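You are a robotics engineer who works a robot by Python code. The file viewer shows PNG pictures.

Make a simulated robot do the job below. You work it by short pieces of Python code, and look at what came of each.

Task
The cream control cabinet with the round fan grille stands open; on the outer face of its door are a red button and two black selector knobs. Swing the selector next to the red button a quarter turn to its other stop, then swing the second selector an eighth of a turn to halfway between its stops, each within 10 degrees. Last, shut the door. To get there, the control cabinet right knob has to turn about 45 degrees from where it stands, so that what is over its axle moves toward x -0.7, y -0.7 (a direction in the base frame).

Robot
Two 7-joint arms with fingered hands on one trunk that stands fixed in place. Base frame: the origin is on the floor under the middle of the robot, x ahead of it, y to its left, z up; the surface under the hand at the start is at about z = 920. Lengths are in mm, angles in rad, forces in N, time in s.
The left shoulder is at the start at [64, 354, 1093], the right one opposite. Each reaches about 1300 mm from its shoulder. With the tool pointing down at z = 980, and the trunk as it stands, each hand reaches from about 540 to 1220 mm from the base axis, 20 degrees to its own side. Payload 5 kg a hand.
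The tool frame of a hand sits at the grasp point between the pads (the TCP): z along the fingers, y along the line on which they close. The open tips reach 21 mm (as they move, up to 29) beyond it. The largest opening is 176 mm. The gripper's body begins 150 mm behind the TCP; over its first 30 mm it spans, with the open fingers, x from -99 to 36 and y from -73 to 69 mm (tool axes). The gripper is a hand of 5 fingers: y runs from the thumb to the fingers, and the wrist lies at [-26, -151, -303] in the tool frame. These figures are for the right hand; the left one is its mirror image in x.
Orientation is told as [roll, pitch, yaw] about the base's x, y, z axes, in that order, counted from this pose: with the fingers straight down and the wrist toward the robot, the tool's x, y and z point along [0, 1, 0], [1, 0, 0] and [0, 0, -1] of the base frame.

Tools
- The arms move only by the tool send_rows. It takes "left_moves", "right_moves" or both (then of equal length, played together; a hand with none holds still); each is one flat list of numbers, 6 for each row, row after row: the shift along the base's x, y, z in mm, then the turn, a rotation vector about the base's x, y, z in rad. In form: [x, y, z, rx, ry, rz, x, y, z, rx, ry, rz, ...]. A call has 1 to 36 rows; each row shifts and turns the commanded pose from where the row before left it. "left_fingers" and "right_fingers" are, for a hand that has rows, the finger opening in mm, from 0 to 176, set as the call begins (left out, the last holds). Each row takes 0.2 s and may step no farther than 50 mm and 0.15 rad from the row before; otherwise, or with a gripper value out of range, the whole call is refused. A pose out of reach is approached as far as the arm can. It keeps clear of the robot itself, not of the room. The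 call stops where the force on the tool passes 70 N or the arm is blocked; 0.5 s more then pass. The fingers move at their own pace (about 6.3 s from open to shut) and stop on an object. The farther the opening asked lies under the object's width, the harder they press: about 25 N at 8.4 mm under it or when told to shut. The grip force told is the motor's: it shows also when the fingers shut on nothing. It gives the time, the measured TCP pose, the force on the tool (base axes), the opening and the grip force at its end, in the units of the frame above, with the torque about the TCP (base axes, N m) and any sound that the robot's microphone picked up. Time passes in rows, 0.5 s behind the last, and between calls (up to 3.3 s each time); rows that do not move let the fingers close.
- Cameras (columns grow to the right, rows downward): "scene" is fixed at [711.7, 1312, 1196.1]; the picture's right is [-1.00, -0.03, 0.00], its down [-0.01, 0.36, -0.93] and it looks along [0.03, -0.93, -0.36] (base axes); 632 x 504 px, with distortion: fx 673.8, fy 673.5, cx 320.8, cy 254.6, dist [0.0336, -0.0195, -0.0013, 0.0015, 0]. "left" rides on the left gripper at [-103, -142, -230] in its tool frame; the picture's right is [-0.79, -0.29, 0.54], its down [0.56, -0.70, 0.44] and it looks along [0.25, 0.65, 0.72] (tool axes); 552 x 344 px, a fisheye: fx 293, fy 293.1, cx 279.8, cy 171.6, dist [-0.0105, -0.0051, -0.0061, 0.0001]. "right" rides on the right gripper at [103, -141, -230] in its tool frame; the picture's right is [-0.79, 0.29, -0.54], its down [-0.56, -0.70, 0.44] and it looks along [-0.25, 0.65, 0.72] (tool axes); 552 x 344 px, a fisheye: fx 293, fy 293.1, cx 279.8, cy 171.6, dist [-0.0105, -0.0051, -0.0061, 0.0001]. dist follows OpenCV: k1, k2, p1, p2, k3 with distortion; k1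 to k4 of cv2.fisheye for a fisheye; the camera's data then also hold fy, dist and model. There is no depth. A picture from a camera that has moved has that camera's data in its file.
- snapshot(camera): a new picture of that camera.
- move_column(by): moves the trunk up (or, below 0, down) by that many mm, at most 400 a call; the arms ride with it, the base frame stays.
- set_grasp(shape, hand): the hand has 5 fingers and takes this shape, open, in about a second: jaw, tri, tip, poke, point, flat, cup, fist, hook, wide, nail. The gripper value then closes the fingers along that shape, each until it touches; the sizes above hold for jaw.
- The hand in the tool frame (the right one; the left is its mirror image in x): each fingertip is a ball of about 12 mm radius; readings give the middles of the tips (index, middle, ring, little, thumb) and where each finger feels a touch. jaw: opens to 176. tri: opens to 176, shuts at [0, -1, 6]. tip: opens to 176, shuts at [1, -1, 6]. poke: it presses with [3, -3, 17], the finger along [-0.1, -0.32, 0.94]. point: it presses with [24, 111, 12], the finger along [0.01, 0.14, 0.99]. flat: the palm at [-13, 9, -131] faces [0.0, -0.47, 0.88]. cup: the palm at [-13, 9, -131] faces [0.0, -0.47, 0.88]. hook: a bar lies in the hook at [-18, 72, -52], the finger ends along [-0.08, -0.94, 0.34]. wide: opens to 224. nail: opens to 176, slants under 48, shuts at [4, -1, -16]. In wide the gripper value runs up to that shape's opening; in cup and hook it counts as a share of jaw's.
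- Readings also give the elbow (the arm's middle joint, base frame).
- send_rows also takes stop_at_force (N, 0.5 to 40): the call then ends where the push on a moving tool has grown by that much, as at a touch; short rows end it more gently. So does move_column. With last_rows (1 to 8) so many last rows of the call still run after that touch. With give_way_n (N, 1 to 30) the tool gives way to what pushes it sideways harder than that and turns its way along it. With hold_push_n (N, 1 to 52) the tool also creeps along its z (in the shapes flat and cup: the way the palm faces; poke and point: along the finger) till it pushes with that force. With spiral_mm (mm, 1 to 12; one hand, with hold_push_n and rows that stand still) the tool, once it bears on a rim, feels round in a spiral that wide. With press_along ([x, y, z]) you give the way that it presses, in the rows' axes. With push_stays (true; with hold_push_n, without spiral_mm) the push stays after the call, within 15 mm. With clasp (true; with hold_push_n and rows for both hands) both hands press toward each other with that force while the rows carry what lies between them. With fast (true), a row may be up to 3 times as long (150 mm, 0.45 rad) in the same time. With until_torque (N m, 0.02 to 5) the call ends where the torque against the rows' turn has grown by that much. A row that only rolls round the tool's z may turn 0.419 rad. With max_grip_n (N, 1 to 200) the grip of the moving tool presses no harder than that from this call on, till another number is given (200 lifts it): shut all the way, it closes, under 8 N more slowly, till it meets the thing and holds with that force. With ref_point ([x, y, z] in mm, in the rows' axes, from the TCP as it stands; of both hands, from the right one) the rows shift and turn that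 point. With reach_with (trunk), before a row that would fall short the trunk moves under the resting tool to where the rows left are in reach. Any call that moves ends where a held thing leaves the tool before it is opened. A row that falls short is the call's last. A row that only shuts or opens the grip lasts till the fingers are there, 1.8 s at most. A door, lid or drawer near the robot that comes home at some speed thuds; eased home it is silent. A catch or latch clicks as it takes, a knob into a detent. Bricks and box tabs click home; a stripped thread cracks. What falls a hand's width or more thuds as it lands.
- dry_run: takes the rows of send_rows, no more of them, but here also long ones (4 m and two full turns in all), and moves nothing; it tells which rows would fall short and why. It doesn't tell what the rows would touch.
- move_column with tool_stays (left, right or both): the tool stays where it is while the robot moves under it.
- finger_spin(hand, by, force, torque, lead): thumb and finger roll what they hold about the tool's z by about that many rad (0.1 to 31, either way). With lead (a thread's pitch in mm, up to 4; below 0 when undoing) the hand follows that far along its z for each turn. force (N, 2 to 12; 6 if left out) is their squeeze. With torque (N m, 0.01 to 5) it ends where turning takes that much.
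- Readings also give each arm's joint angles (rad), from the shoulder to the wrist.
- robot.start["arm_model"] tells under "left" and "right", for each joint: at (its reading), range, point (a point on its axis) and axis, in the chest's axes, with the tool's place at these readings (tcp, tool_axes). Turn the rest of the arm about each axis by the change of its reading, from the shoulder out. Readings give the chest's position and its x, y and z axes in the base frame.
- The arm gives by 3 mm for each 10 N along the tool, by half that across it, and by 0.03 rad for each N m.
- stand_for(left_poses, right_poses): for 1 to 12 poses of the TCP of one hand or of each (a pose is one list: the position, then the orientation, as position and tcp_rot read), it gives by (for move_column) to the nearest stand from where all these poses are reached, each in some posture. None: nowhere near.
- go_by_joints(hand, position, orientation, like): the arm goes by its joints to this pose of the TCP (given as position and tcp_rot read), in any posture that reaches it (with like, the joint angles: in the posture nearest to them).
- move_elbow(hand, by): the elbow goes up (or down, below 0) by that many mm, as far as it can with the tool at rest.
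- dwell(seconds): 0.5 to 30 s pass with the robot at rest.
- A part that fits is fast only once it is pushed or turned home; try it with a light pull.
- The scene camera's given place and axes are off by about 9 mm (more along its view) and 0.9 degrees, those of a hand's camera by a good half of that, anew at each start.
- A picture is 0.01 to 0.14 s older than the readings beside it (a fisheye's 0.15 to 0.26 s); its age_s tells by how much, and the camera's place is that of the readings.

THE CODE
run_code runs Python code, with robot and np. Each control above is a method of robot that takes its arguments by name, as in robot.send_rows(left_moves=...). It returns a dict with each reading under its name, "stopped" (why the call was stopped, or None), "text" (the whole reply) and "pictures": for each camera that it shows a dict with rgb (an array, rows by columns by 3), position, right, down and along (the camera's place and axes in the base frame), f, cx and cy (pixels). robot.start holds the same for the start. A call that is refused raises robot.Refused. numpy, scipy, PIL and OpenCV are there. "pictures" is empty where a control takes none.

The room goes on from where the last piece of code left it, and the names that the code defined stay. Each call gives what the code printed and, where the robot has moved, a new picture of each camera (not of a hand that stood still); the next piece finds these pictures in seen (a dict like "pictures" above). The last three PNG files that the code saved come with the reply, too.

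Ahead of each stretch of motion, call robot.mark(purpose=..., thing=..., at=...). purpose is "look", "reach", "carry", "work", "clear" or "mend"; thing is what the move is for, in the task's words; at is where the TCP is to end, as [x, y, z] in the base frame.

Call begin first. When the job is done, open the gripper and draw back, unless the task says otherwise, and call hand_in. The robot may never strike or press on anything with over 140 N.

Request:
begin()

```text
The code runs in /workdir/runs/start0.
clock: 0.0
left_position: [765.2, 502.6, 951.5]
left_tcp_rot: [0.003, 0.002, 0.0]
left_ft_force: [0.5, 0.4, 0.0]
left_wrist_torque: [0.0, -0.01, -0.02]
left_width: 175.6
left_grasp_force: 0.0
left_shape: jaw
left_fingertips: [[-11.0, 99.7, 6.1], [19.7, 100.2, 7.3], [48.4, 101.3, -0.3], [74.5, 98.7, -31.5], [0.0, -101.4, 3.6]]
left_joint angles: [1.061, 0.684, -0.124, 1.986, 0.791, -2.028, 0.391]
left_elbow: [387.1, 663.2, 871.9]
right_position: [784.2, -84.9, 1000.9]
right_tcp_rot: [0.0, 0.001, 0.0]
right_ft_force: [0.1, -0.2, 0.4]
right_wrist_torque: [0.0, 0.03, 0.02]
right_width: 175.7
right_grasp_force: 0.1
right_shape: jaw
right_fingertips: [[11.3, 100.5, 6.6], [-19.0, 99.7, 6.1], [-47.5, 100.7, 0.2], [-75.1, 98.7, -31.6], [0.3, -101.2, 3.7]]
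right_joint angles: [1.56, 0.284, -0.869, 1.838, 0.801, -2.035, 1.063]
right_elbow: [543.7, -467.2, 1027.4]
trunk travel left (down, up): [-254.0, 547.0]
chest position: [58.5, -0.7, 1095.1]
chest axes: [[0.9823, -0.0001, -0.1873], [0.0001, 1.0, -0.0001], [0.1873, 0.0001, 0.9823]]
at 0 s; pictures: scene, right, left
```

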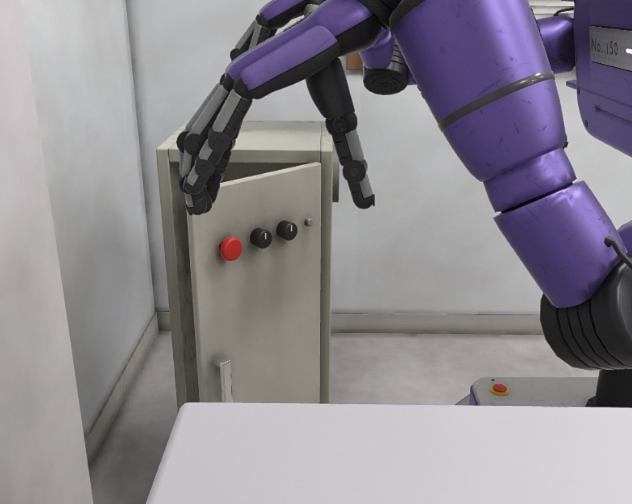

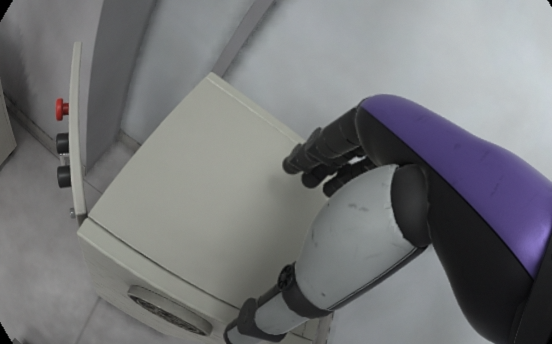

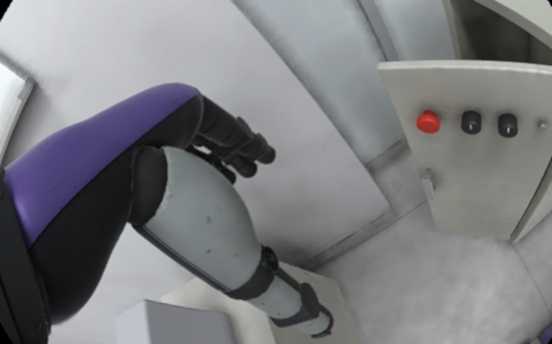

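```python
import cv2, json
from PIL import Image
S=robot.start
print(S.keys())
for k,p in S['pictures'].items():
    print(k,{a:(b if a!='rgb' else b.shape) for a,b in p.items()})
print(S['arm_model'])
print(S['text'])
def crop(p,box,s,name):
    im=Image.fromarray(p['rgb']).crop(box); im=im.resize((im.width*s,im.height*s),Image.BICUBIC); im.save(name)
P0=S['pictures']
crop(P0['scene'],(150,110,350,410),4,'a.png')
crop(P0['left'],(360,0,552,260),5,'b.png')
crop(P0['right'],(30,20,280,344),4,'c.png')
```

```text
dict_keys(['stopped', 'text', 'clock', 'left_position', 'left_tcp_rot', 'left_ft_force', 'left_wrist_torque', 'left_width', 'left_grasp_force', 'left_shape', 'left_fingertips', 'left_joint angles', 'left_elbow', 'right_position', 'right_tcp_rot', 'right_ft_force', 'right_wrist_torque', 'right_width', 'right_grasp_force', 'right_shape', 'right_fingertips', 'right_joint angles', 'right_elbow', 'trunk travel left (down, up)', 'chest position', 'chest axes', 'pictures', 'arm_model'])
scene {'position': array([ 711.7, 1312. , 1196.1]), 'right': array([-0.9994, -0.0334,  0.    ]), 'down': array([-0.0121,  0.3611, -0.9324]), 'along': array([ 0.0311, -0.9319, -0.3613]), 'f': 673.8, 'cx': 320.8, 'cy': 254.6, 'fy': 673.5, 'dist': array([ 0.0336, -0.0195, -0.0013,  0.0015,  0.    ]), 'model': 'radial', 'age_s': 0.044, 'rgb': (504, 632, 3)}
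right {'position': array([ 642.8,   18.3, 1228.8]), 'right': array([ 0.2871, -0.7916,  0.5394]), 'down': array([-0.703 , -0.5566, -0.4426]), 'along': array([ 0.6506, -0.2521, -0.7164]), 'f': 293.0, 'cx': 279.8, 'cy': 171.6, 'fy': 293.1, 'dist': array([-0.0105, -0.0051, -0.0061,  0.0001]), 'model': 'fisheye', 'age_s': 0.222, 'rgb': (344, 552, 3)}
left {'position': array([ 624.7,  399.9, 1183.7]), 'right': array([-0.2881, -0.7905, -0.5405]), 'down': array([-0.7022,  0.5582, -0.4419]), 'along': array([ 0.651 ,  0.2522, -0.716 ]), 'f': 293.0, 'cx': 279.8, 'cy': 171.6, 'fy': 293.1, 'dist': array([-0.0105, -0.0051, -0.0061,  0.0001]), 'model': 'fisheye', 'age_s': 0.215, 'rgb': (344, 552, 3)}
{'left': {'at': [1.06186, 0.68469, -0.12409, 1.98566, 0.79063, -2.0272, 0.39026], 'range': [[-1.15192, 2.96706], [-0.40143, 2.56563], [-2.56563, 2.56563], [0.03491, 2.51327], [-2.86234, 2.86234], [-2.00713, 2.00713], [-3.00197, 3.00197]], 'point': [[4.2, 268.3, -1.7], [4.2, 354.0, -1.7], [106.3, 448.7, -56.7], [364.4, 666.2, -154.4], [427.7, 635.5, -19.7], [496.4, 528.1, 266.5], [537.6, 528.2, 230.1]], 'axis': [[0.0, -1.0, -0.0001], [0.4745, -0.0001, 0.8802], [-0.6819, -0.6324, 0.3676], [0.4936, -0.7687, -0.4068], [-0.2192, 0.3427, -0.9135], [-0.251, -0.9246, -0.2866], [-0.7497, -0.0016, 0.6618]], 'slides': [False, False, False, False, False, False, False], 'tcp': [704.7, 502.5, 0.2], 'tool_axes': [[-0.0008, 1.0, 0.0015], [0.9797, 0.0005, 0.2005], [0.2005, 0.0017, -0.9797]]}, 'right': {'at': [1.55998, 0.28519, -0.869, 1.83783, 0.8018, -2.03558, 1.06238], 'range': [[-1.15192, 2.96706], [-0.40143, 2.56563], [-2.56563, 2.56563], [0.03491, 2.51327], [-2.86234, 2.86234], [-2.00713, 2.00713], [-3.00197, 3.00197]], 'point': [[4.2, -268.5, -1.8], [4.2, -354.2, -1.8], [147.9, -396.4, -1.2], [491.0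, -467.8, 23.8], [520.0, -355.5, 122.0], [504.9, -110.7, 317.1], [546.2, -110.8, 280.7]], 'axis': [[0.0, -1.0, -0.0001], [0.0037, 0.0001, -1.0], [0.9596, -0.2813, 0.0035], [-0.1845, -0.6196, 0.7629], [-0.0483, 0.781, 0.6227], [0.5771, -0.487, 0.6556], [0.7504, -0.0006, -0.661]], 'slides': [False, False, False, False, False, False, False], 'tcp': [713.5, -84.7, 51.0], 'tool_axes': [[0.0006, 1.0, -0.0002], [0.9795, -0.0006, 0.2015], [0.2015, -0.0004, -0.9795]]}}
clock: 0.0
left_position: [765.2, 502.6, 951.5]
left_tcp_rot: [0.003, 0.002, 0.0]
left_ft_force: [0.5, 0.4, 0.0]
left_wrist_torque: [0.0, -0.01, -0.02]
left_width: 175.6
left_grasp_force: 0.0
left_shape: jaw
left_fingertips: [[-11.0, 99.7, 6.1], [19.7, 100.2, 7.3], [48.4, 101.3, -0.3], [74.5, 98.7, -31.5], [0.0, -101.4, 3.6]]
left_joint angles: [1.061, 0.684, -0.124, 1.986, 0.791, -2.028, 0.391]
left_elbow: [387.1, 663.2, 871.9]
right_position: [784.2, -84.9, 1000.9]
right_tcp_rot: [0.0, 0.001, 0.0]
right_ft_force: [0.1, -0.2, 0.4]
right_wrist_torque: [0.0, 0.03, 0.02]
right_width: 175.7
right_grasp_force: 0.1
right_shape: jaw
right_fingertips: [[11.3, 100.5, 6.6], [-19.0, 99.7, 6.1], [-47.5, 100.7, 0.2], [-75.1, 98.7, -31.6], [0.3, -101.2, 3.7]]
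right_joint angles: [1.56, 0.284, -0.869, 1.838, 0.801, -2.035, 1.063]
right_elbow: [543.7, -467.2, 1027.4]
trunk travel left (down, up): [-254.0, 547.0]
chest position: [58.5, -0.7, 1095.1]
chest axes: [[0.9823, -0.0001, -0.1873], [0.0001, 1.0, -0.0001], [0.1873, 0.0001, 0.9823]]
at 0 s; pictures: a.png, b.png, c.png
```

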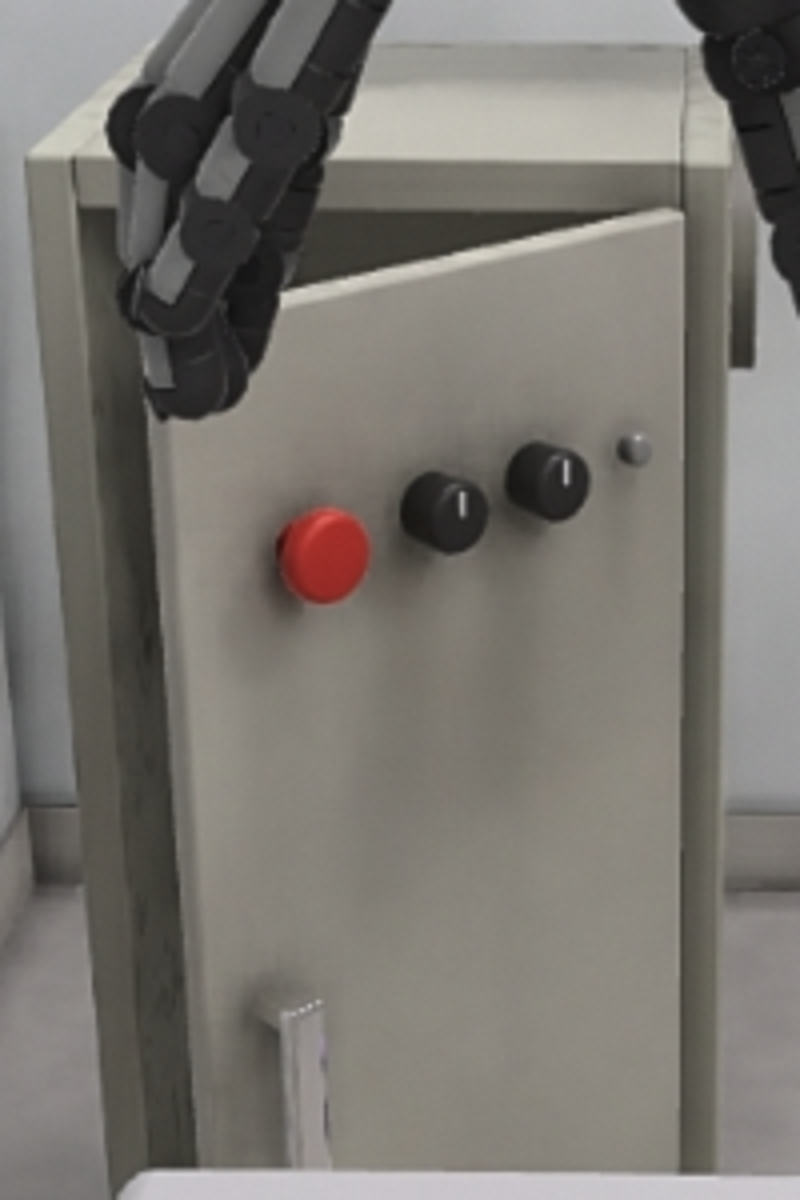

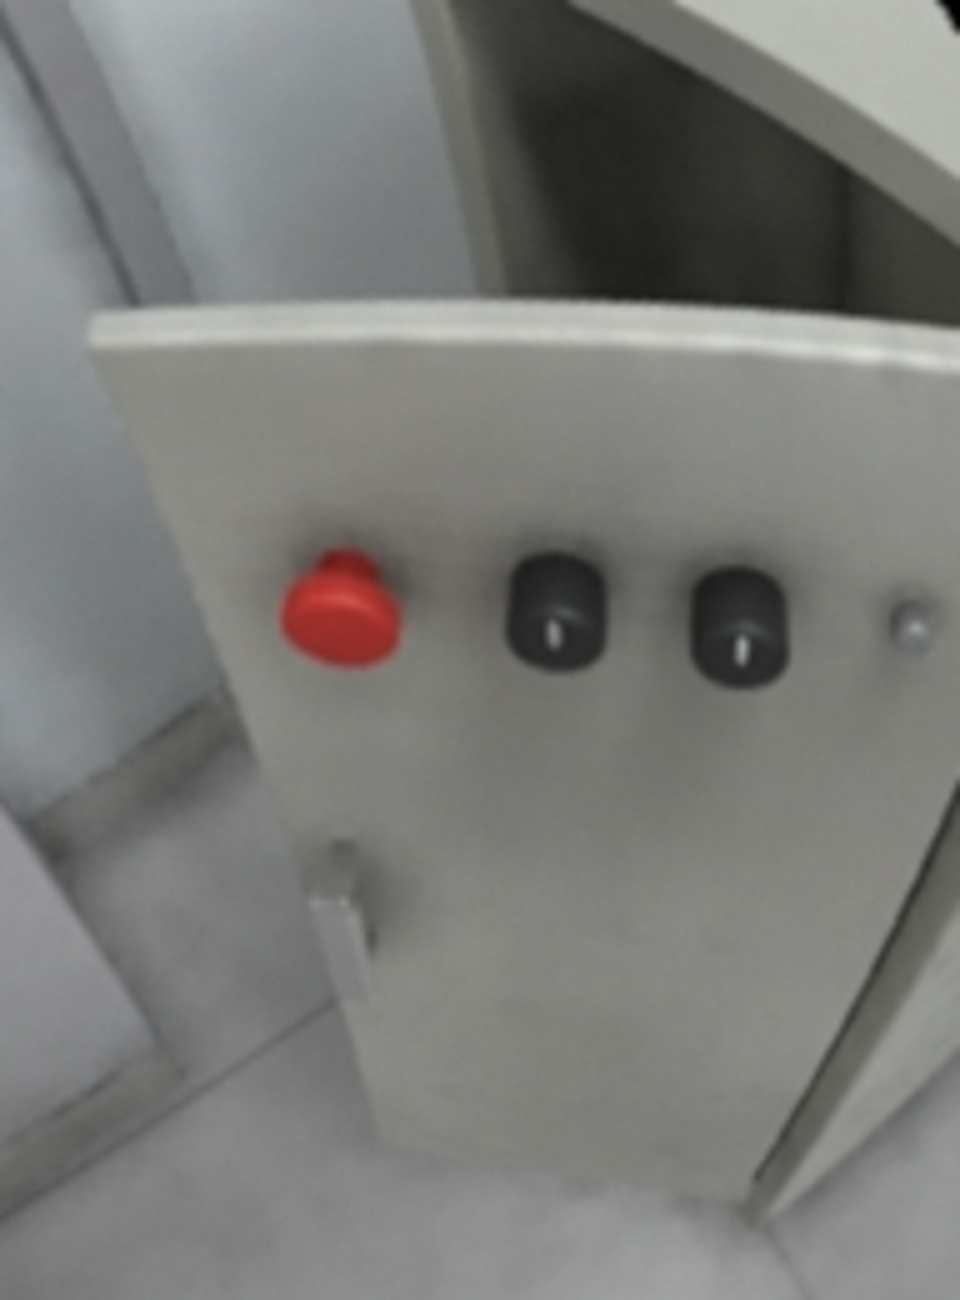

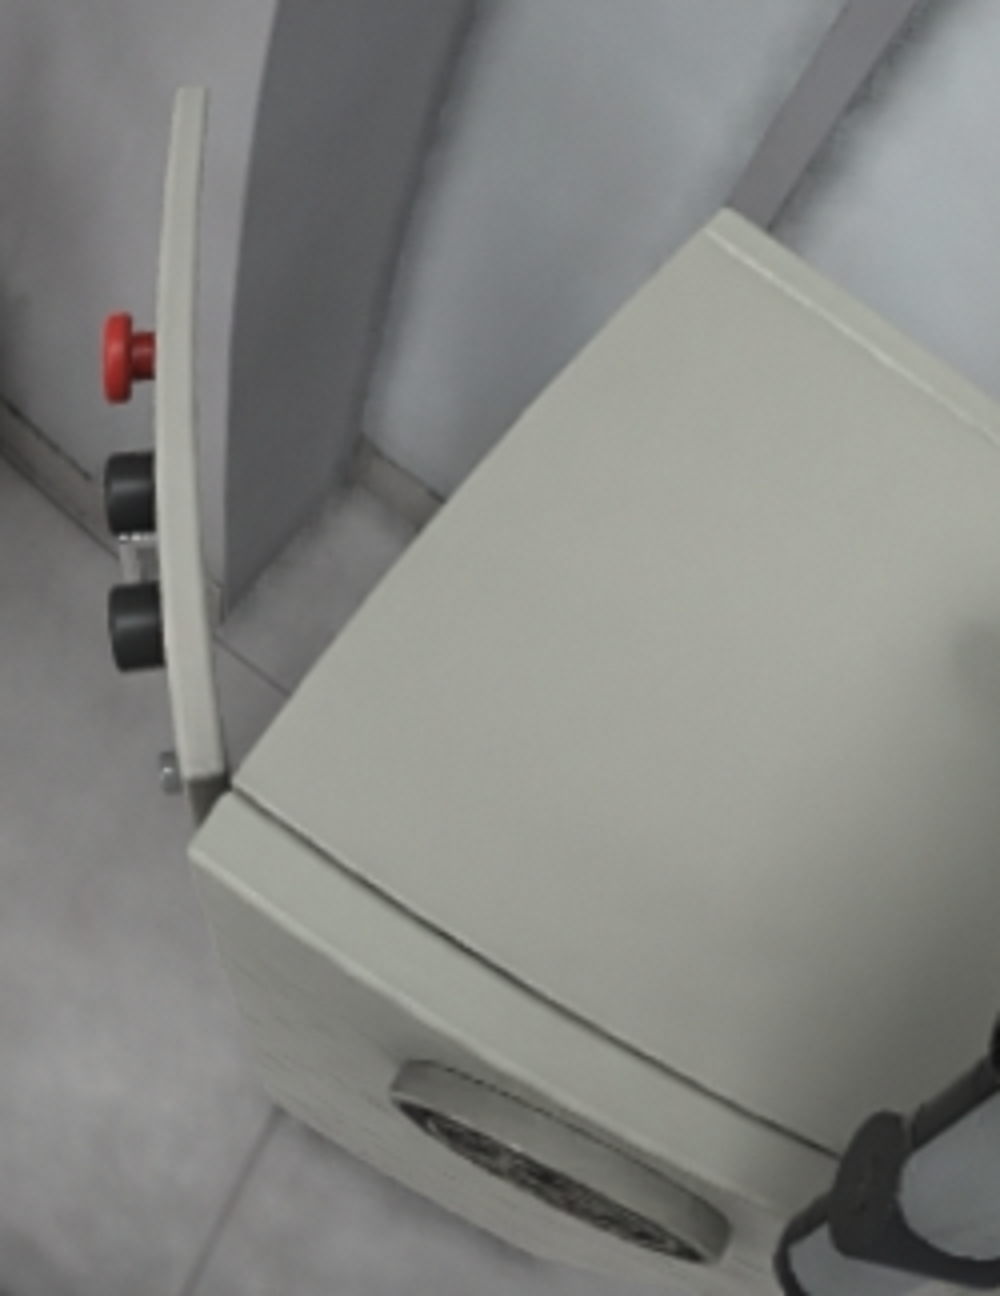

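```python
def K(p): return np.array([[p['f'],0,p['cx']],[0,p['fy'],p['cy']],[0,0,1.]])
def Rc(p): return np.stack([p['right'],p['down'],p['along']],1)
def ray(p,u,v):
    pt=np.array([[[u,v]]],float)
    if p['model']=='fisheye': x=cv2.fisheye.undistortPoints(pt,K(p),np.array(p['dist'],float))[0,0]
    else: x=cv2.undistortPoints(pt,K(p),np.array(p['dist'],float))[0,0]
    d=Rc(p)@np.array([x[0],x[1],1.]); return np.array(p['position'],float),d/np.linalg.norm(d)
def proj(p,X):
    X=np.atleast_2d(np.array(X,float)); c=(X-p['position'])@Rc(p)
    if p['model']=='fisheye':
        r=np.hypot(c[:,0],c[:,1]); th=np.arctan2(r,c[:,2]); k=p['dist']
        td=th*(1+k[0]*th**2+k[1]*th**4+k[2]*th**6+k[3]*th**8)
        return np.stack([p['cx']+p['f']*td*c[:,0]/r,p['cy']+p['fy']*td*c[:,1]/r],1)
    return cv2.projectPoints(c,np.zeros(3),np.zeros(3),K(p),np.array(p['dist'],float))[0][:,0]
def tri(obs):
    A=np.zeros((3,3));b=np.zeros(3);rs=[]
    for p,u,v in obs:
        o,d=ray(p,u,v);M=np.eye(3)-np.outer(d,d);A+=M;b+=M@o;rs.append((o,M))
    X=np.linalg.solve(A,b)
    return X.round(1),[round(float(np.linalg.norm(M@(X-o))),1) for o,M in rs]
def onz(p,u,v,z):
    o,d=ray(p,u,v); return (o+d*(z-o[2])/d[2]).round(1)
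sc=lambda x,y:(P0['scene'],150+x/4-.5,110+y/4-.5)
lf=lambda x,y:(P0['left'],360+x/5-.5,y/5-.5)
rt=lambda x,y:(P0['right'],30+x/4-.5,20+y/4-.5)
print('red',tri([sc(330,557),lf(340,632),rt(104,358)]))
print('k1',tri([sc(455,517),lf(556,640),rt(105,494)]))
print('k2',tri([sc(558,484),lf(741,656),rt(110,629)]))
print('lamp',tri([sc(637,450),lf(912,632),rt(161,773)]))
print('door top free outer',tri([lf(90,347),rt(177,88)]))
print('door top free inner',tri([lf(95,315),rt(207,88)]))
print('door top hinge outer',tri([sc(682,213),rt(187,779)]))
print('cab top near corner',tri([sc(730,165),rt(190,852)]))
print('cab top far corner',tri([sc(27,156),rt(724,208)]))
print('handle top',tri([sc(303,1008),lf(333,902)]))
print('cab bottom',onz(*lf(755,1225),0))
print('table corners', onz(P0['scene'],183,404,920),onz(P0['left'],390,208,920),tri([(P0['scene'],183,404),(P0['left'],390,208)]))
Image.fromarray(P0['scene']['rgb']).resize((1264,1008),Image.BICUBIC).save('a.png')
Image.fromarray(P0['left']['rgb']).resize((1380,860),Image.BICUBIC).save('b.png')
Image.fromarray(P0['right']['rgb']).resize((1380,860),Image.BICUBIC).save('c.png')
```

```text
red (array([874.9, 284.5, 799.1]), [18.1, 1.6, 17.6])
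k1 (array([827.4, 233.4, 799.7]), [19.6, 2.1, 18.2])
k2 (array([785. , 190.6, 800.9]), [21.0, 2.5, 18.6])
lamp (array([753.1, 137.9, 800.8]), [20.3, 2.1, 18.3])
door top free outer (array([923.7, 306.2, 901.2]), [7.1, 7.1])
door top free inner (array([934. , 297.4, 900.4]), [7.4, 7.4])
door top hinge outer (array([735.2, 102.6, 903.2]), [18.8, 18.8])
cab top near corner (array([714.4,  85.3, 922.7]), [18.0, 18.0])
cab top far corner (array([1046.3,   88.9,  915.5]), [16.3, 16.3])
handle top (array([901.4, 306.2, 603.1]), [8.9, 8.9])
cab bottom [718.3  73.3   0. ]
table corners [824.8 901.1 920. ] [743.1 402.8 920. ] (array([932.7, 406.1, 574. ]), [31.3, 31.3])
at 0 s; pictures: a.png, b.png, c.png
```

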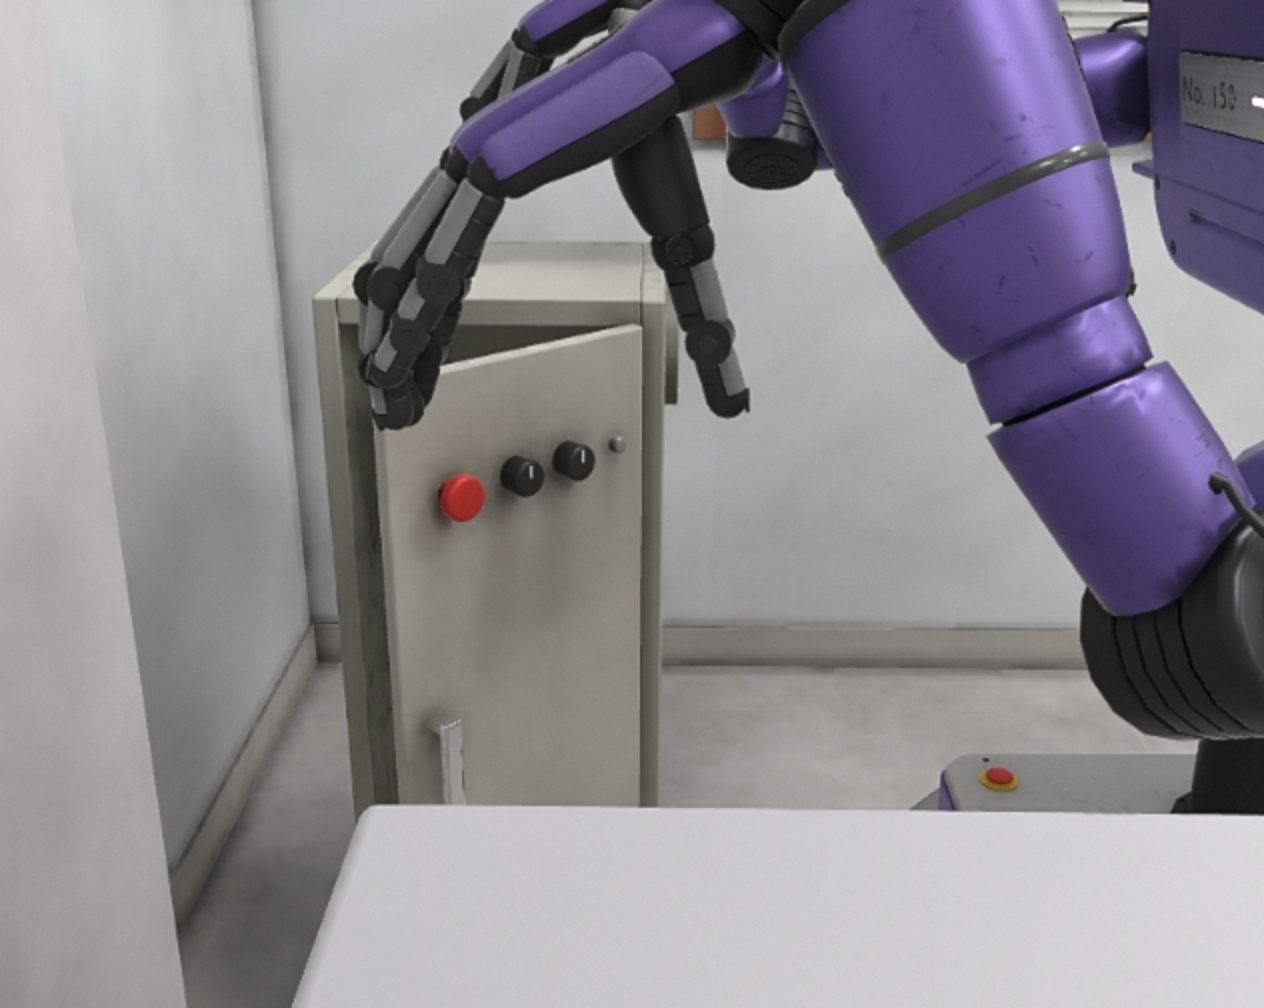

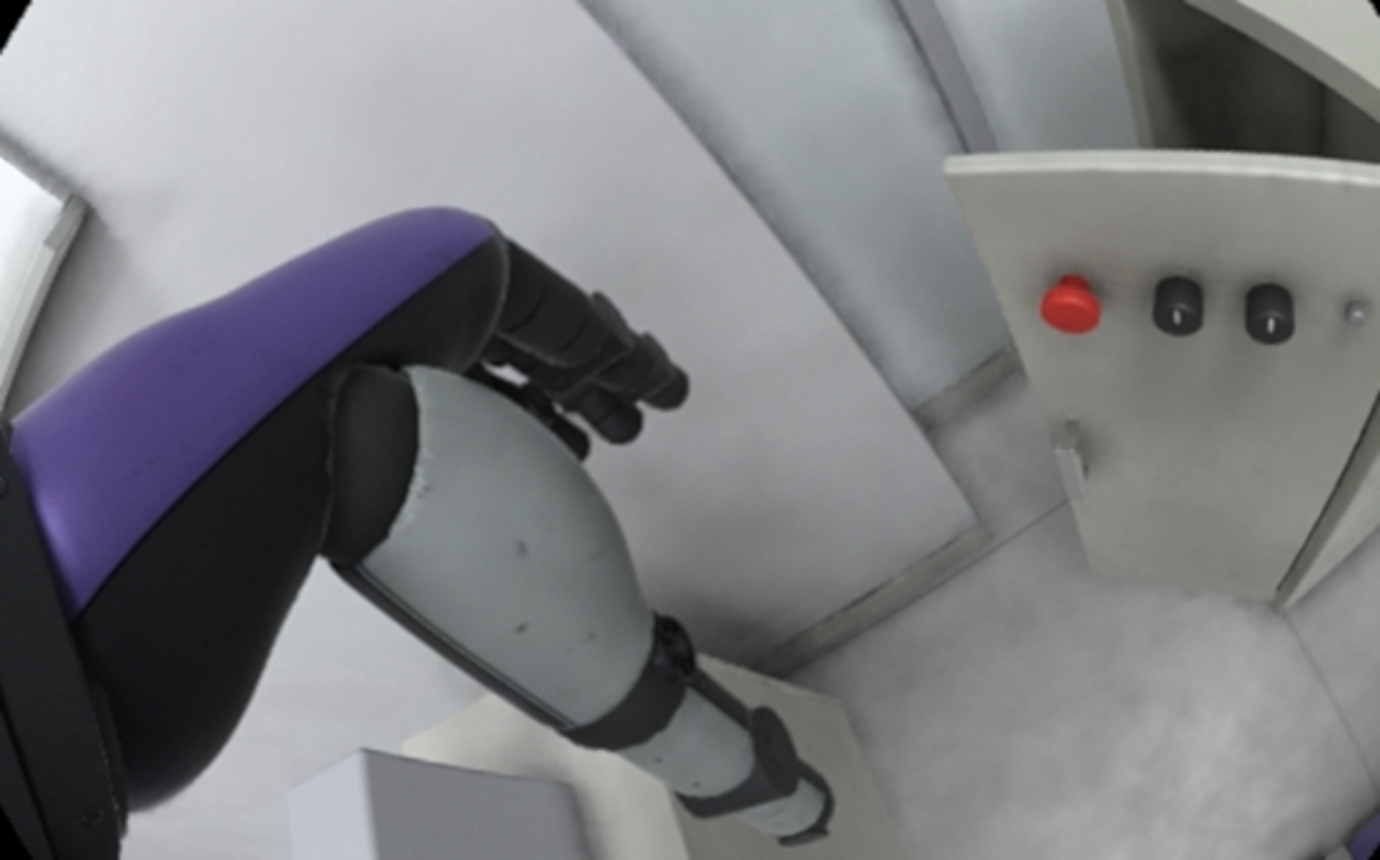

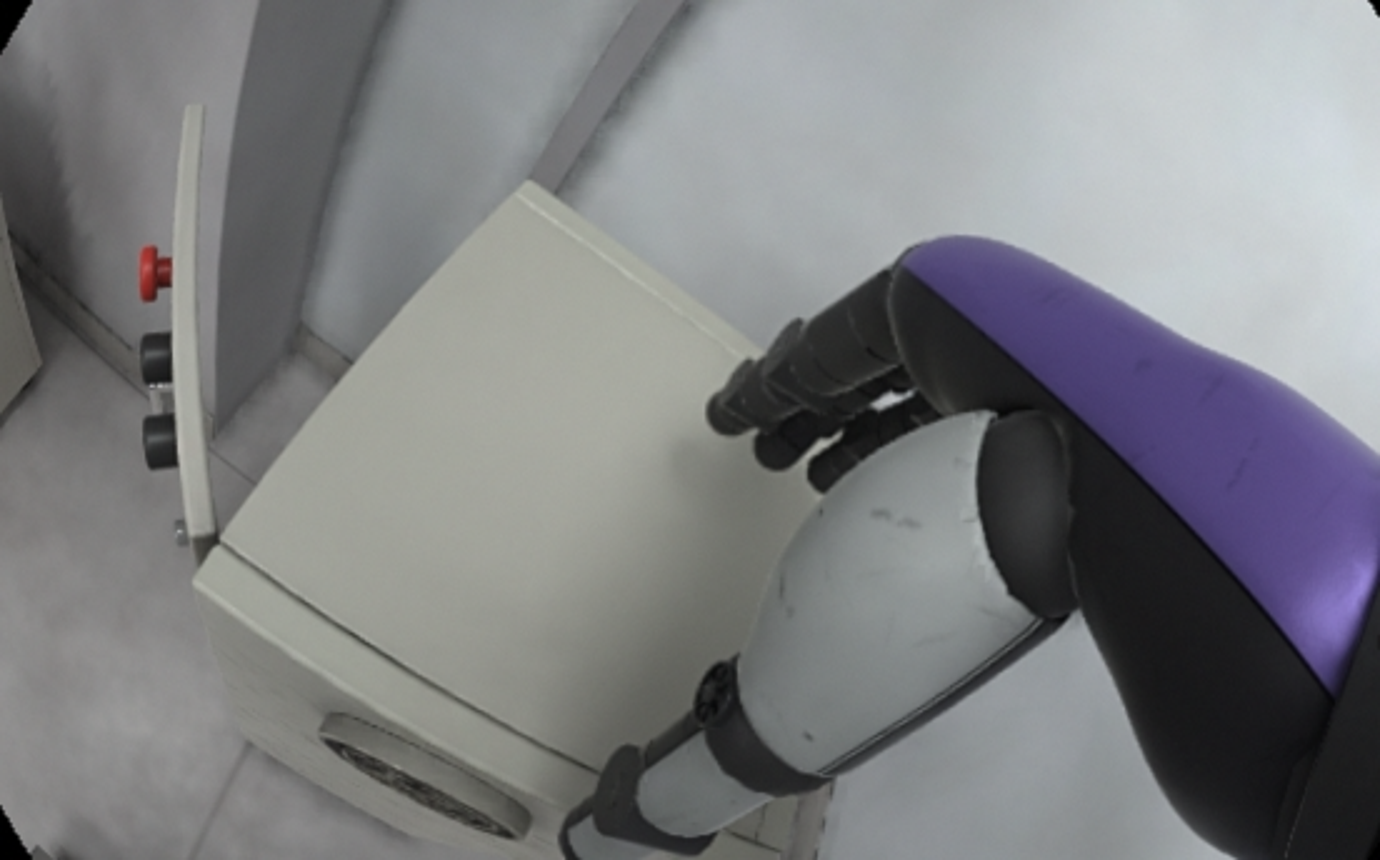

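```python
from scipy.spatial.transform import Rotation as Rot
from PIL import ImageDraw
R0=np.array([[0,1,0],[1,0,0],[0,0,-1.]]).T
def Rtool(rpy): return Rot.from_euler('xyz',rpy).as_matrix()@R0
def rpy_of(R): return Rot.from_matrix(R@R0.T).as_euler('xyz')
def tips(r,h): return np.array(r[h+'_position'])+np.array(r[h+'_fingertips'])@Rtool(r[h+'_tcp_rot']).T
def avg(cam,n=8):
    ps=[robot.snapshot(camera=cam)['pictures'][cam] for i in range(n)]
    p=dict(ps[-1]); p['rgb']=np.mean([q['rgb'].astype(float) for q in ps],0).round().astype(np.uint8); return p
def show(p,box,s,name,pts=(),balls=(),lines=(),gamma=1):
    a=(255*(p['rgb']/255.)**gamma).astype(np.uint8)
    im=Image.fromarray(a).crop(box); im=im.resize((im.width*s,im.height*s),Image.BICUBIC); d=ImageDraw.Draw(im)
    f=lambda uv:[((u+.5-box[0])*s,(v+.5-box[1])*s) for u,v in uv]
    for X in pts:
        (x,y),=f(proj(p,X)); d.line([x-5,y,x+5,y],fill='lime'); d.line([x,y-5,x,y+5],fill='lime')
    for X,r in balls:
        w=X-p['position']; w/=np.linalg.norm(w); a=np.cross(w,[0.1,0.2,1]); a/=np.linalg.norm(a); b=np.cross(w,a)
        t=np.linspace(0,2*np.pi,40); d.line(f(proj(p,X+r*(np.outer(np.cos(t),a)+np.outer(np.sin(t),b)))),fill='yellow')
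    for L in lines: d.line(f(proj(p,L)),fill='cyan')
    im.save(name)
tl=tips(S,'left');tr=tips(S,'right')
show(P0['scene'],(160,130,400,240),6,'a.png',balls=[(t,12) for t in tl],gamma=.6)
show(P0['left'],(200,110,360,344),5,'b.png',balls=[(t,12) for t in tl],gamma=.6)
show(P0['right'],(200,120,360,344),5,'c.png',balls=[(t,12) for t in tr],gamma=.6)
```

```text
at 0 s; pictures: a.png, b.png, c.png
```

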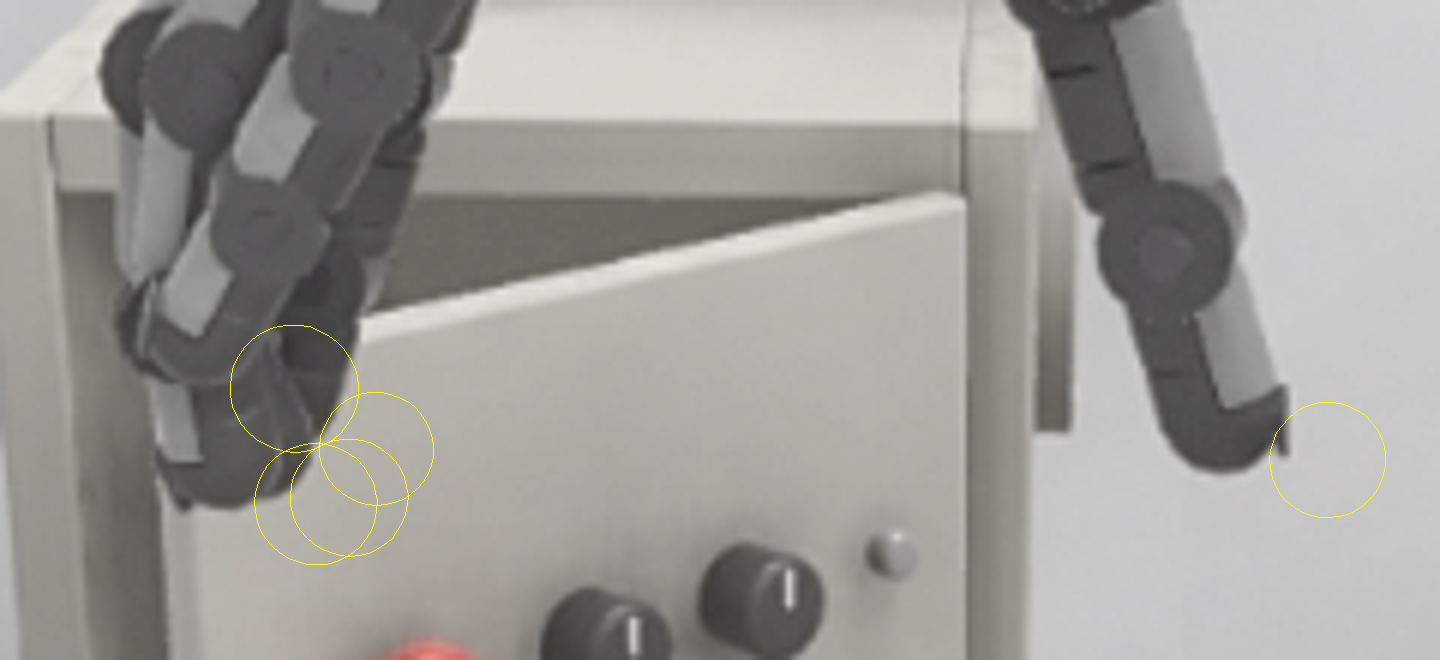

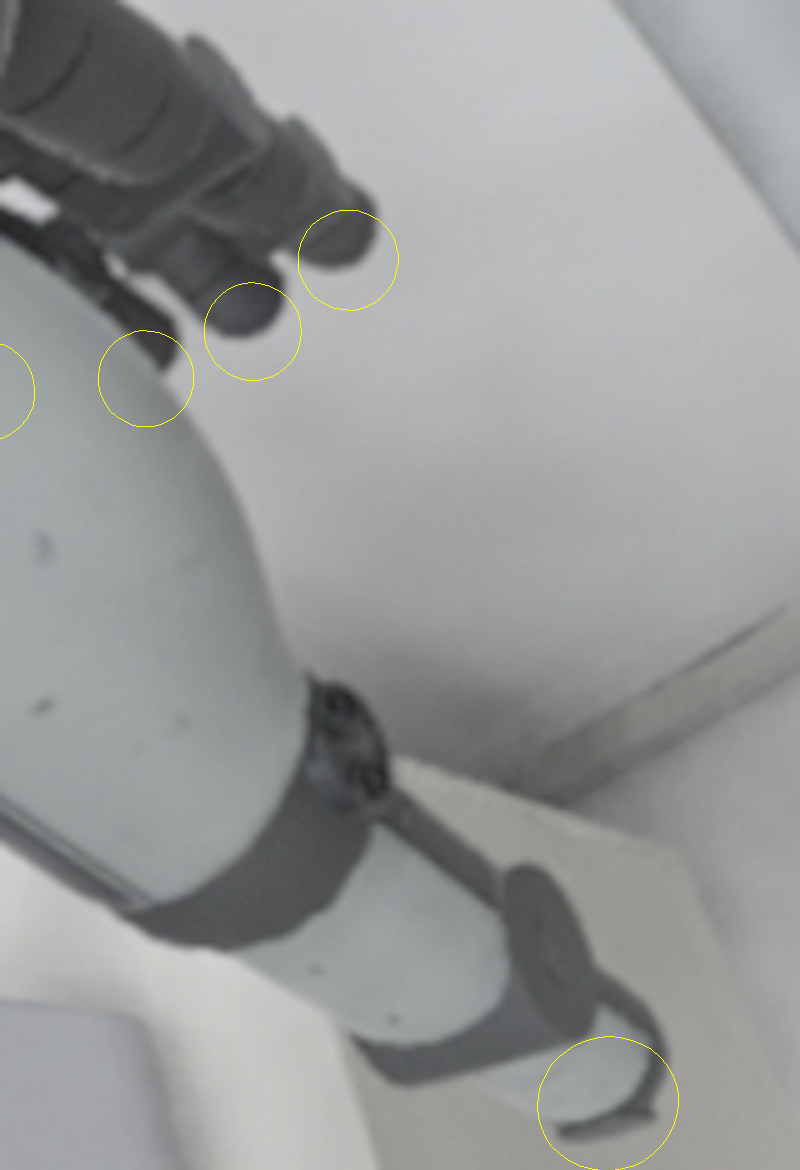

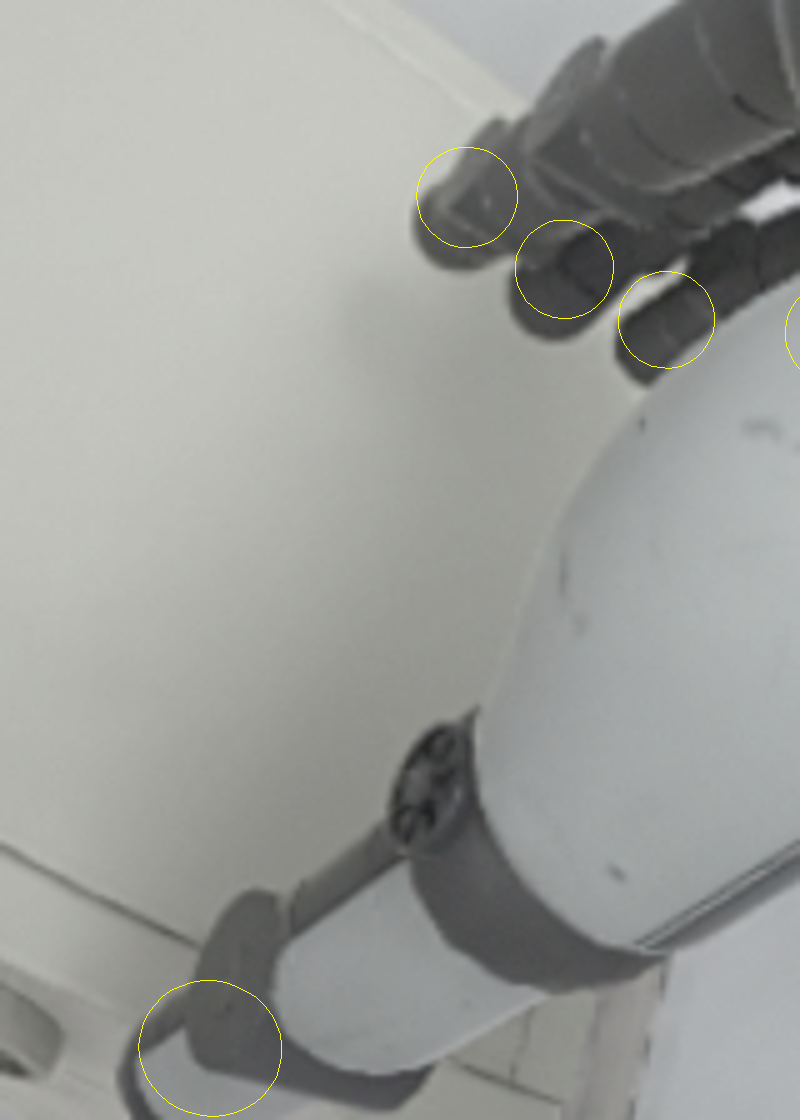

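```python
from scipy.optimize import least_squares
def corr(p,c):
    q=dict(p); R=Rc(p); q['position']=p['position']+R@c[:3]; R2=R@Rot.from_rotvec(c[3:]).as_matrix()
    q['right'],q['down'],q['along']=R2.T; return q
def px(box,s,x,y): return (box[0]+x/s-.5,box[1]+y/s-.5)
tipobs=[('scene',tl[4],px((160,130),6,1222,415)),('scene',tl[2],px((160,130),6,226,448)),('scene',tl[3],px((160,130),6,200,325)),
 ('left',tl[0],px((200,110),5,331,222)),('left',tl[1],px((200,110),5,237,292)),('left',tl[2],px((200,110),5,133,343)),('left',tl[4],px((200,110),5,597,1060)),
 ('right',tr[0],px((200,120),5,461,222)),('right',tr[1],px((200,120),5,557,293)),('right',tr[2],px((200,120),5,662,343)),('right',tr[4],px((200,120),5,188,1078))]
names=['hx','hy','ang','W','zt','zk','s_r','s_1','s_2','s_l','hk','hr','hl','cx','cy','cz','cw','cang','th']
x0=[735,100,0.82,290,900,800,230,160,100,40,28,30,10,714,85,920,330,0,14]
def model(g):
    G=dict(zip(names,g)); u=np.array([np.cos(G['ang']),np.sin(G['ang']),0]); n=np.array([-u[1],u[0],0]); H=np.array([G['hx'],G['hy'],0])
    D=lambda s,h,z:H+s*u+h*n+[0,0,z]
    cu=np.array([np.cos(G['cang']),np.sin(G['cang']),0]); C=np.array([G['cx'],G['cy'],G['cz']])
    return dict(red=D(G['s_r'],G['hr'],G['zk']),k1=D(G['s_1'],G['hk'],G['zk']),k2=D(G['s_2'],G['hk'],G['zk']),lamp=D(G['s_l'],G['hl'],G['zk']),
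      dfo=D(G['W'],0,G['zt']),dfi=D(G['W'],-G['th'],G['zt']),dho=D(0,0,G['zt']),dhi=D(0,-G['th'],G['zt']),cn=C,cf=C+cu*G['cw'],cb=C*[1,1,0])
obs=[('red',sc(330,557)),('red',lf(340,632)),('red',rt(104,358)),('k1',sc(455,517)),('k1',lf(556,640)),('k1',rt(105,494)),('k2',sc(558,484)),('k2',lf(741,656)),('k2',rt(110,629)),
 ('lamp',sc(637,450)),('lamp',lf(912,632)),('lamp',rt(161,773)),('dfo',lf(90,347)),('dfo',rt(177,88)),('dfi',lf(95,315)),('dfi',rt(207,88)),('dho',sc(682,213)),('dho',rt(187,779)),('dhi',rt(223,774)),
 ('cn',sc(730,165)),('cn',rt(190,852)),('cf',sc(27,156)),('cf',rt(724,208)),('cb',lf(755,1225)),('cb',rt(272,1100))]
cn=lambda p:[k for k in P0 if P0[k] is p][0]
def res(x):
    C={k:corr(P0[k],x[6*i:6*i+6]) for i,k in enumerate(['scene','left','right'])}; M=model(x[18:]); r=[]
    for k,X,uv in tipobs: r+=list((proj(C[k],X)[0]-uv)/1.0)
    for nme,(p,u,v) in obs: r+=list((proj(C[cn(p)],M[nme])[0]-[u,v])/0.6)
    for i,(a,b) in enumerate([(9,.016),(5,.009),(5,.009)]): r+=list(x[6*i:6*i+3]/a)+list(x[6*i+3:6*i+6]/b)
    r.append((x[18+15]-920)/5)
    return np.array(r)
sol=least_squares(res,np.r_[np.zeros(18),x0],x_scale=np.r_[[5,5,5,.01,.01,.01]*3,[5,5,.01]+[5]*14+[.01,5]])
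cov=np.linalg.inv(sol.jac.T@sol.jac); sd=np.sqrt(np.diag(cov))
np.set_printoptions(suppress=True,precision=3,linewidth=160)
print(sol.x[:18].reshape(3,6)); print({n:(round(v,3),round(s,3)) for n,v,s in zip(names,sol.x[18:].tolist(),sd[18:].tolist())}); print(sol.fun.round(1))
CAL={k:sol.x[6*i:6*i+6] for i,k in enumerate(['scene','left','right'])}
M=model(sol.x[18:]); print(M)
C0={k:corr(P0[k],CAL[k]) for k in P0}
# surroundings
L=C0['left'];Rr=C0['right'];Sc=C0['scene']
print('pillar corner floor',onz(L,397,216,0),onz(Rr,86,175,0))
print('wall floor',onz(Rr,120,139,0),onz(L,405,146,0))
for z in (600,700,750,800,850,900,920): print(z,'scene table',onz(Sc,183,403,z),onz(Sc,630,407,z),'L box',onz(L,145,300,z),onz(L,228,313,z),onz(L,116,316,z),'L cream',onz(L,161,299,z),onz(L,270,320,z))
print('cream floor',onz(L,335,280,0),onz(L,280,261,0),onz(Rr,16,147,0),onz(Rr,0,165,0))
```

```text
[[  1.372   7.559 -11.647  -0.005   0.024  -0.006]
 [  3.448   6.217  -0.238  -0.008  -0.001   0.006]
 [  2.682  -1.851   3.603   0.01   -0.001  -0.003]]
{'hx': (723.401, 1.129), 'hy': (103.543, 0.977), 'ang': (0.791, 0.004), 'W': (288.199, 1.111), 'zt': (894.992, 1.575), 'zk': (792.734, 1.502), 's_r': (229.847, 1.058), 's_1': (160.084, 1.002), 's_2': (99.71, 0.953), 's_l': (39.449, 0.927), 'hk': (26.288, 0.792), 'hr': (28.193, 1.046), 'hl': (12.03, 0.947), 'cx': (703.06, 1.141), 'cy': (85.827, 1.015), 'cz': (914.563, 1.662), 'cw': (326.319, 1.547), 'cang': (0.008, 0.005), 'th': (12.065, 0.756)}
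[-0.  -0.5 -0.8 -0.4  0.   0.7  0.6  0.1  0.6  0.7  0.2  0.1 -0.5  0.2 -0.5 -0.6 -0.  -0.2 -0.4 -0.   0.7  0.6  0.1  0.1  0.1  0.3  0.4 -0.2  0.8  0.1 -0.3
  0.1  0.6 -0.3  1.2  0.8 -0.3 -0.3  0.6 -0.5 -0.1 -0.3  0.4 -0.1 -0.2 -0.3 -0.3 -0.8  0.3  0.1  0.3  0.  -1.  -0.1  0.2  0.7 -0.5  0.1  0.6 -0.1 -1.1  0.
 -0.2  0.6 -0.5 -1.1 -0.5  0.5 -0.5  0.4 -0.1  0.   0.2  0.8 -1.3 -0.3  1.5 -0.4  0.7  1.2 -0.  -0.9 -0.1  0.7  0.5 -0.4  0.7  1.1 -0.1 -0.3 -1.1]
{'red': array([864.959, 286.807, 792.734]), 'k1': array([817.263, 235.86 , 792.734]), 'k2': array([774.814, 192.929, 792.734]), 'lamp': array([742.583, 140.053, 792.734]), 'dfo': array([926.034, 308.477, 894.992]), 'dfi': array([934.613, 299.995, 894.992]), 'dho': array([723.401, 103.543, 894.992]), 'dhi': array([731.98 ,  95.06 , 894.992]), 'cn': array([703.06 ,  85.827, 914.563]), 'cf': array([1029.37 ,   88.324,  914.563]), 'cb': array([703.06 ,  85.827,   0.   ])}
pillar corner floor [1088.1  414.3    0. ] [1098.8  411.2    0. ]
wall floor [1352.   400.6    0. ] [1353.4  203.1    0. ]
600 scene table [924.6 448.4 600. ] [238.2 432.7 600. ] L box [1013.2 1265.3  600. ] [843.7 887.7 600. ] [1015.4 1506.7  600. ] L cream [ 984.2 1166.   600. ] [781.3 769.5 600. ]
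700 scene table [888.4 596.2 700. ] [317.7 583.2 700. ] L box [ 945.2 1116.1  700. ] [804.9 803.6 700. ] [ 947.  1315.7  700. ] L cream [ 921.2 1033.8  700. ] [753.3 705.8 700. ]
750 scene table [870.3 670.1 750. ] [357.5 658.4 750. ] L box [ 911.2 1041.4  750. ] [785.5 761.6 750. ] [ 912.8 1220.3  750. ] L cream [889.7 967.8 750. ] [739.3 674.  750. ]
800 scene table [852.2 744.1 800. ] [397.2 733.7 800. ] L box [877.2 966.8 800. ] [766.2 719.5 800. ] [ 878.6 1124.8  800. ] L cream [858.2 901.7 800. ] [725.3 642.1 800. ]
850 scene table [834.1 818.  850. ] [437.  808.9 850. ] L box [843.1 892.1 850. ] [746.8 677.5 850. ] [ 844.4 1029.3  850. ] L cream [826.7 835.6 850. ] [711.3 610.3 850. ]
900 scene table [816.  891.9 900. ] [476.7 884.2 900. ] L box [809.1 817.5 900. ] [727.4 635.4 900. ] [810.2 933.8 900. ] L cream [795.2 769.6 900. ] [697.3 578.4 900. ]
920 scene table [808.8 921.5 920. ] [492.6 914.3 920. ] L box [795.5 787.6 920. ] [719.7 618.6 920. ] [796.5 895.6 920. ] L cream [782.6 743.1 920. ] [691.7 565.7 920. ]
cream floor [984.1 779.    0. ] [1201.5  998.     0. ] [975.  786.6   0. ] [856.7 788.7   0. ]
at 0 s; pictures: none, as the robot has not moved
```

```python
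AM=S['arm_model']['left']
def fk(q,r=S):
    R=np.eye(3);t=np.zeros(3);pts=[]
    for i in range(7):
        p=np.array(AM['point'][i]);a=np.array(AM['axis'][i]);a=a/np.linalg.norm(a)
        pts.append(R@p+t)
        Ri=Rot.from_rotvec(a*(q[i]-AM['at'][i])).as_matrix()
        t=R@(p-Ri@p)+t;R=R@Ri
    Cx=np.array(r['chest axes']).T;c=np.array(r['chest position'])
    return c+Cx@(R@np.array(AM['tcp'])+t),Cx@R@np.array(AM['tool_axes']).T,c+np.array(pts)@Cx.T
q0=np.array(S['left_joint angles']);print(fk(q0))
rng=np.array(AM['range'])
def ik(p,R,qi,r=S,w=3):
    def f(q):
        a,b,_=fk(q,r); return np.r_[a-p,300*Rot.from_matrix(b@R.T).as_rotvec(),w*(q-qi)]
    s=least_squares(f,np.clip(qi,rng[:,0]+1e-3,rng[:,1]-1e-3),bounds=(rng[:,0],rng[:,1])); return s.x,np.linalg.norm(s.fun[:6])
ang=sol.x[20];u=np.array([np.cos(ang),np.sin(ang),0]);n=np.array([-u[1],u[0],0]);Z=np.array([0,0,1.])
def Rk(phi,u=u):
    n=np.array([-u[1],u[0],0]);ph=np.radians(phi);y=np.cos(ph)*u+np.sin(ph)*Z;z=-n;return np.stack([np.cross(y,z),y,z],1)
pS=np.array(S['left_position']);RS=Rtool(S['left_tcp_rot'])
for phis in ([-135,-112,-90,-67,-45,-22,0],[45,67,90,112,135]):
    q=q0.copy();p=M['k1']-8*n
    rv=Rot.from_matrix(Rk(phis[0])@RS.T).as_rotvec();print('turn',np.linalg.norm(rv))
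    for t in np.linspace(0,1,15): q,e=ik(pS+t*(p-pS),Rot.from_rotvec(rv*t).as_matrix()@RS,q)
    for ph in phis:
        q,e=ik(p,Rk(ph),q);print(ph,q.round(2),round(e,1),'elbow',fk(q)[2][3].round(),'wrist',fk(q)[2][5].round())
    d=robot.dry_run(left_moves=[*(p+60*n-pS),*rv,*(-60*n),0,0,0,0,0,0,*(-n*np.pi/4),0,0,0,*(-n*np.pi/4)]);print(d['text'])
```

```text
(array([750.484, 501.219, 962.578]), array([[-0.   ,  1.   ,  0.012],
       [ 1.   ,  0.   ,  0.001],
       [ 0.001,  0.012, -1.   ]]), array([[  62.334,  267.599, 1092.617],
       [  62.343,  353.299, 1092.608],
       [ 152.331,  447.904, 1019.33 ],
       [ 387.576,  665.182,  874.7  ],
       [ 475.027,  634.474,  995.126],
       [ 596.18 ,  527.11 , 1263.376],
       [ 629.772,  527.164, 1219.856]]))
turn 3.1370920238280866
-135 [ 0.61  0.64 -0.26  1.84  1.57 -1.24 -3.  ] 11.5 elbow [267. 643. 740.] wrist [664. 497. 928.]
-112 [ 1.15  1.08 -1.15  1.98  1.55 -0.63 -3.  ] 8.1 elbow [291. 777. 957.] wrist [624. 457. 946.]
-90 [ 1.11  1.07 -1.14  2.07  1.05 -0.68 -2.89] 0.1 elbow [289. 775. 947.] wrist [589. 424. 943.]
-67 [ 1.03  1.03 -1.12  2.16  0.54 -0.81 -2.83] 0.0 elbow [288. 765. 918.] wrist [549. 384. 921.]
-45 [ 0.95  0.99 -1.15  2.2   0.1  -0.92 -2.87] 0.0 elbow [285. 752. 888.] wrist [520. 354. 881.]
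-22 [ 0.89  0.95 -1.2   2.17 -0.33 -0.97 -2.94] 0.0 elbow [280. 740. 861.] wrist [503. 337. 825.]
0 [ 0.85  0.93 -1.26  2.09 -0.74 -0.99 -3.  ] 0.0 elbow [276. 732. 844.] wrist [502. 336. 767.]
every row is in reach
left fingertips at the last pose, as now bent (base frame): [[882.0, 282.0, 731.0], [868.0, 266.0, 710.0], [849.0, 257.0, 689.0], [811.0, 264.0, 672.0], [775.0, 176.0, 866.0]]
turn 1.574337937641273
45 [ 0.19 -0.21  0.24  1.83  1.83 -0.59 -0.95] 0.0 elbow [105. 259. 603.] wrist [546. 380. 668.]
67 [ 0.28 -0.2   0.33  1.7   1.98 -0.89 -1.39] 0.0 elbow [148. 266. 607.] wrist [583. 418. 644.]
90 [ 0.37 -0.12  0.36  1.58  2.03 -1.14 -1.72] 0.0 elbow [193. 304. 612.] wrist [626. 462. 642.]
112 [ 0.45 -0.04  0.35  1.5   2.02 -1.34 -1.99] 0.0 elbow [230. 348. 621.] wrist [665. 500. 663.]
135 [ 0.51  0.06  0.3   1.46  1.95 -1.49 -2.25] 0.0 elbow [261. 392. 635.] wrist [696. 532. 705.]
every row is in reach
left fingertips at the last pose, as now bent (base frame): [[771.0, 170.0, 857.0], [787.0, 185.0, 878.0], [796.0, 204.0, 900.0], [788.0, 241.0, 917.0], [876.0, 278.0, 723.0]]
at 0 s; pictures: scene
```

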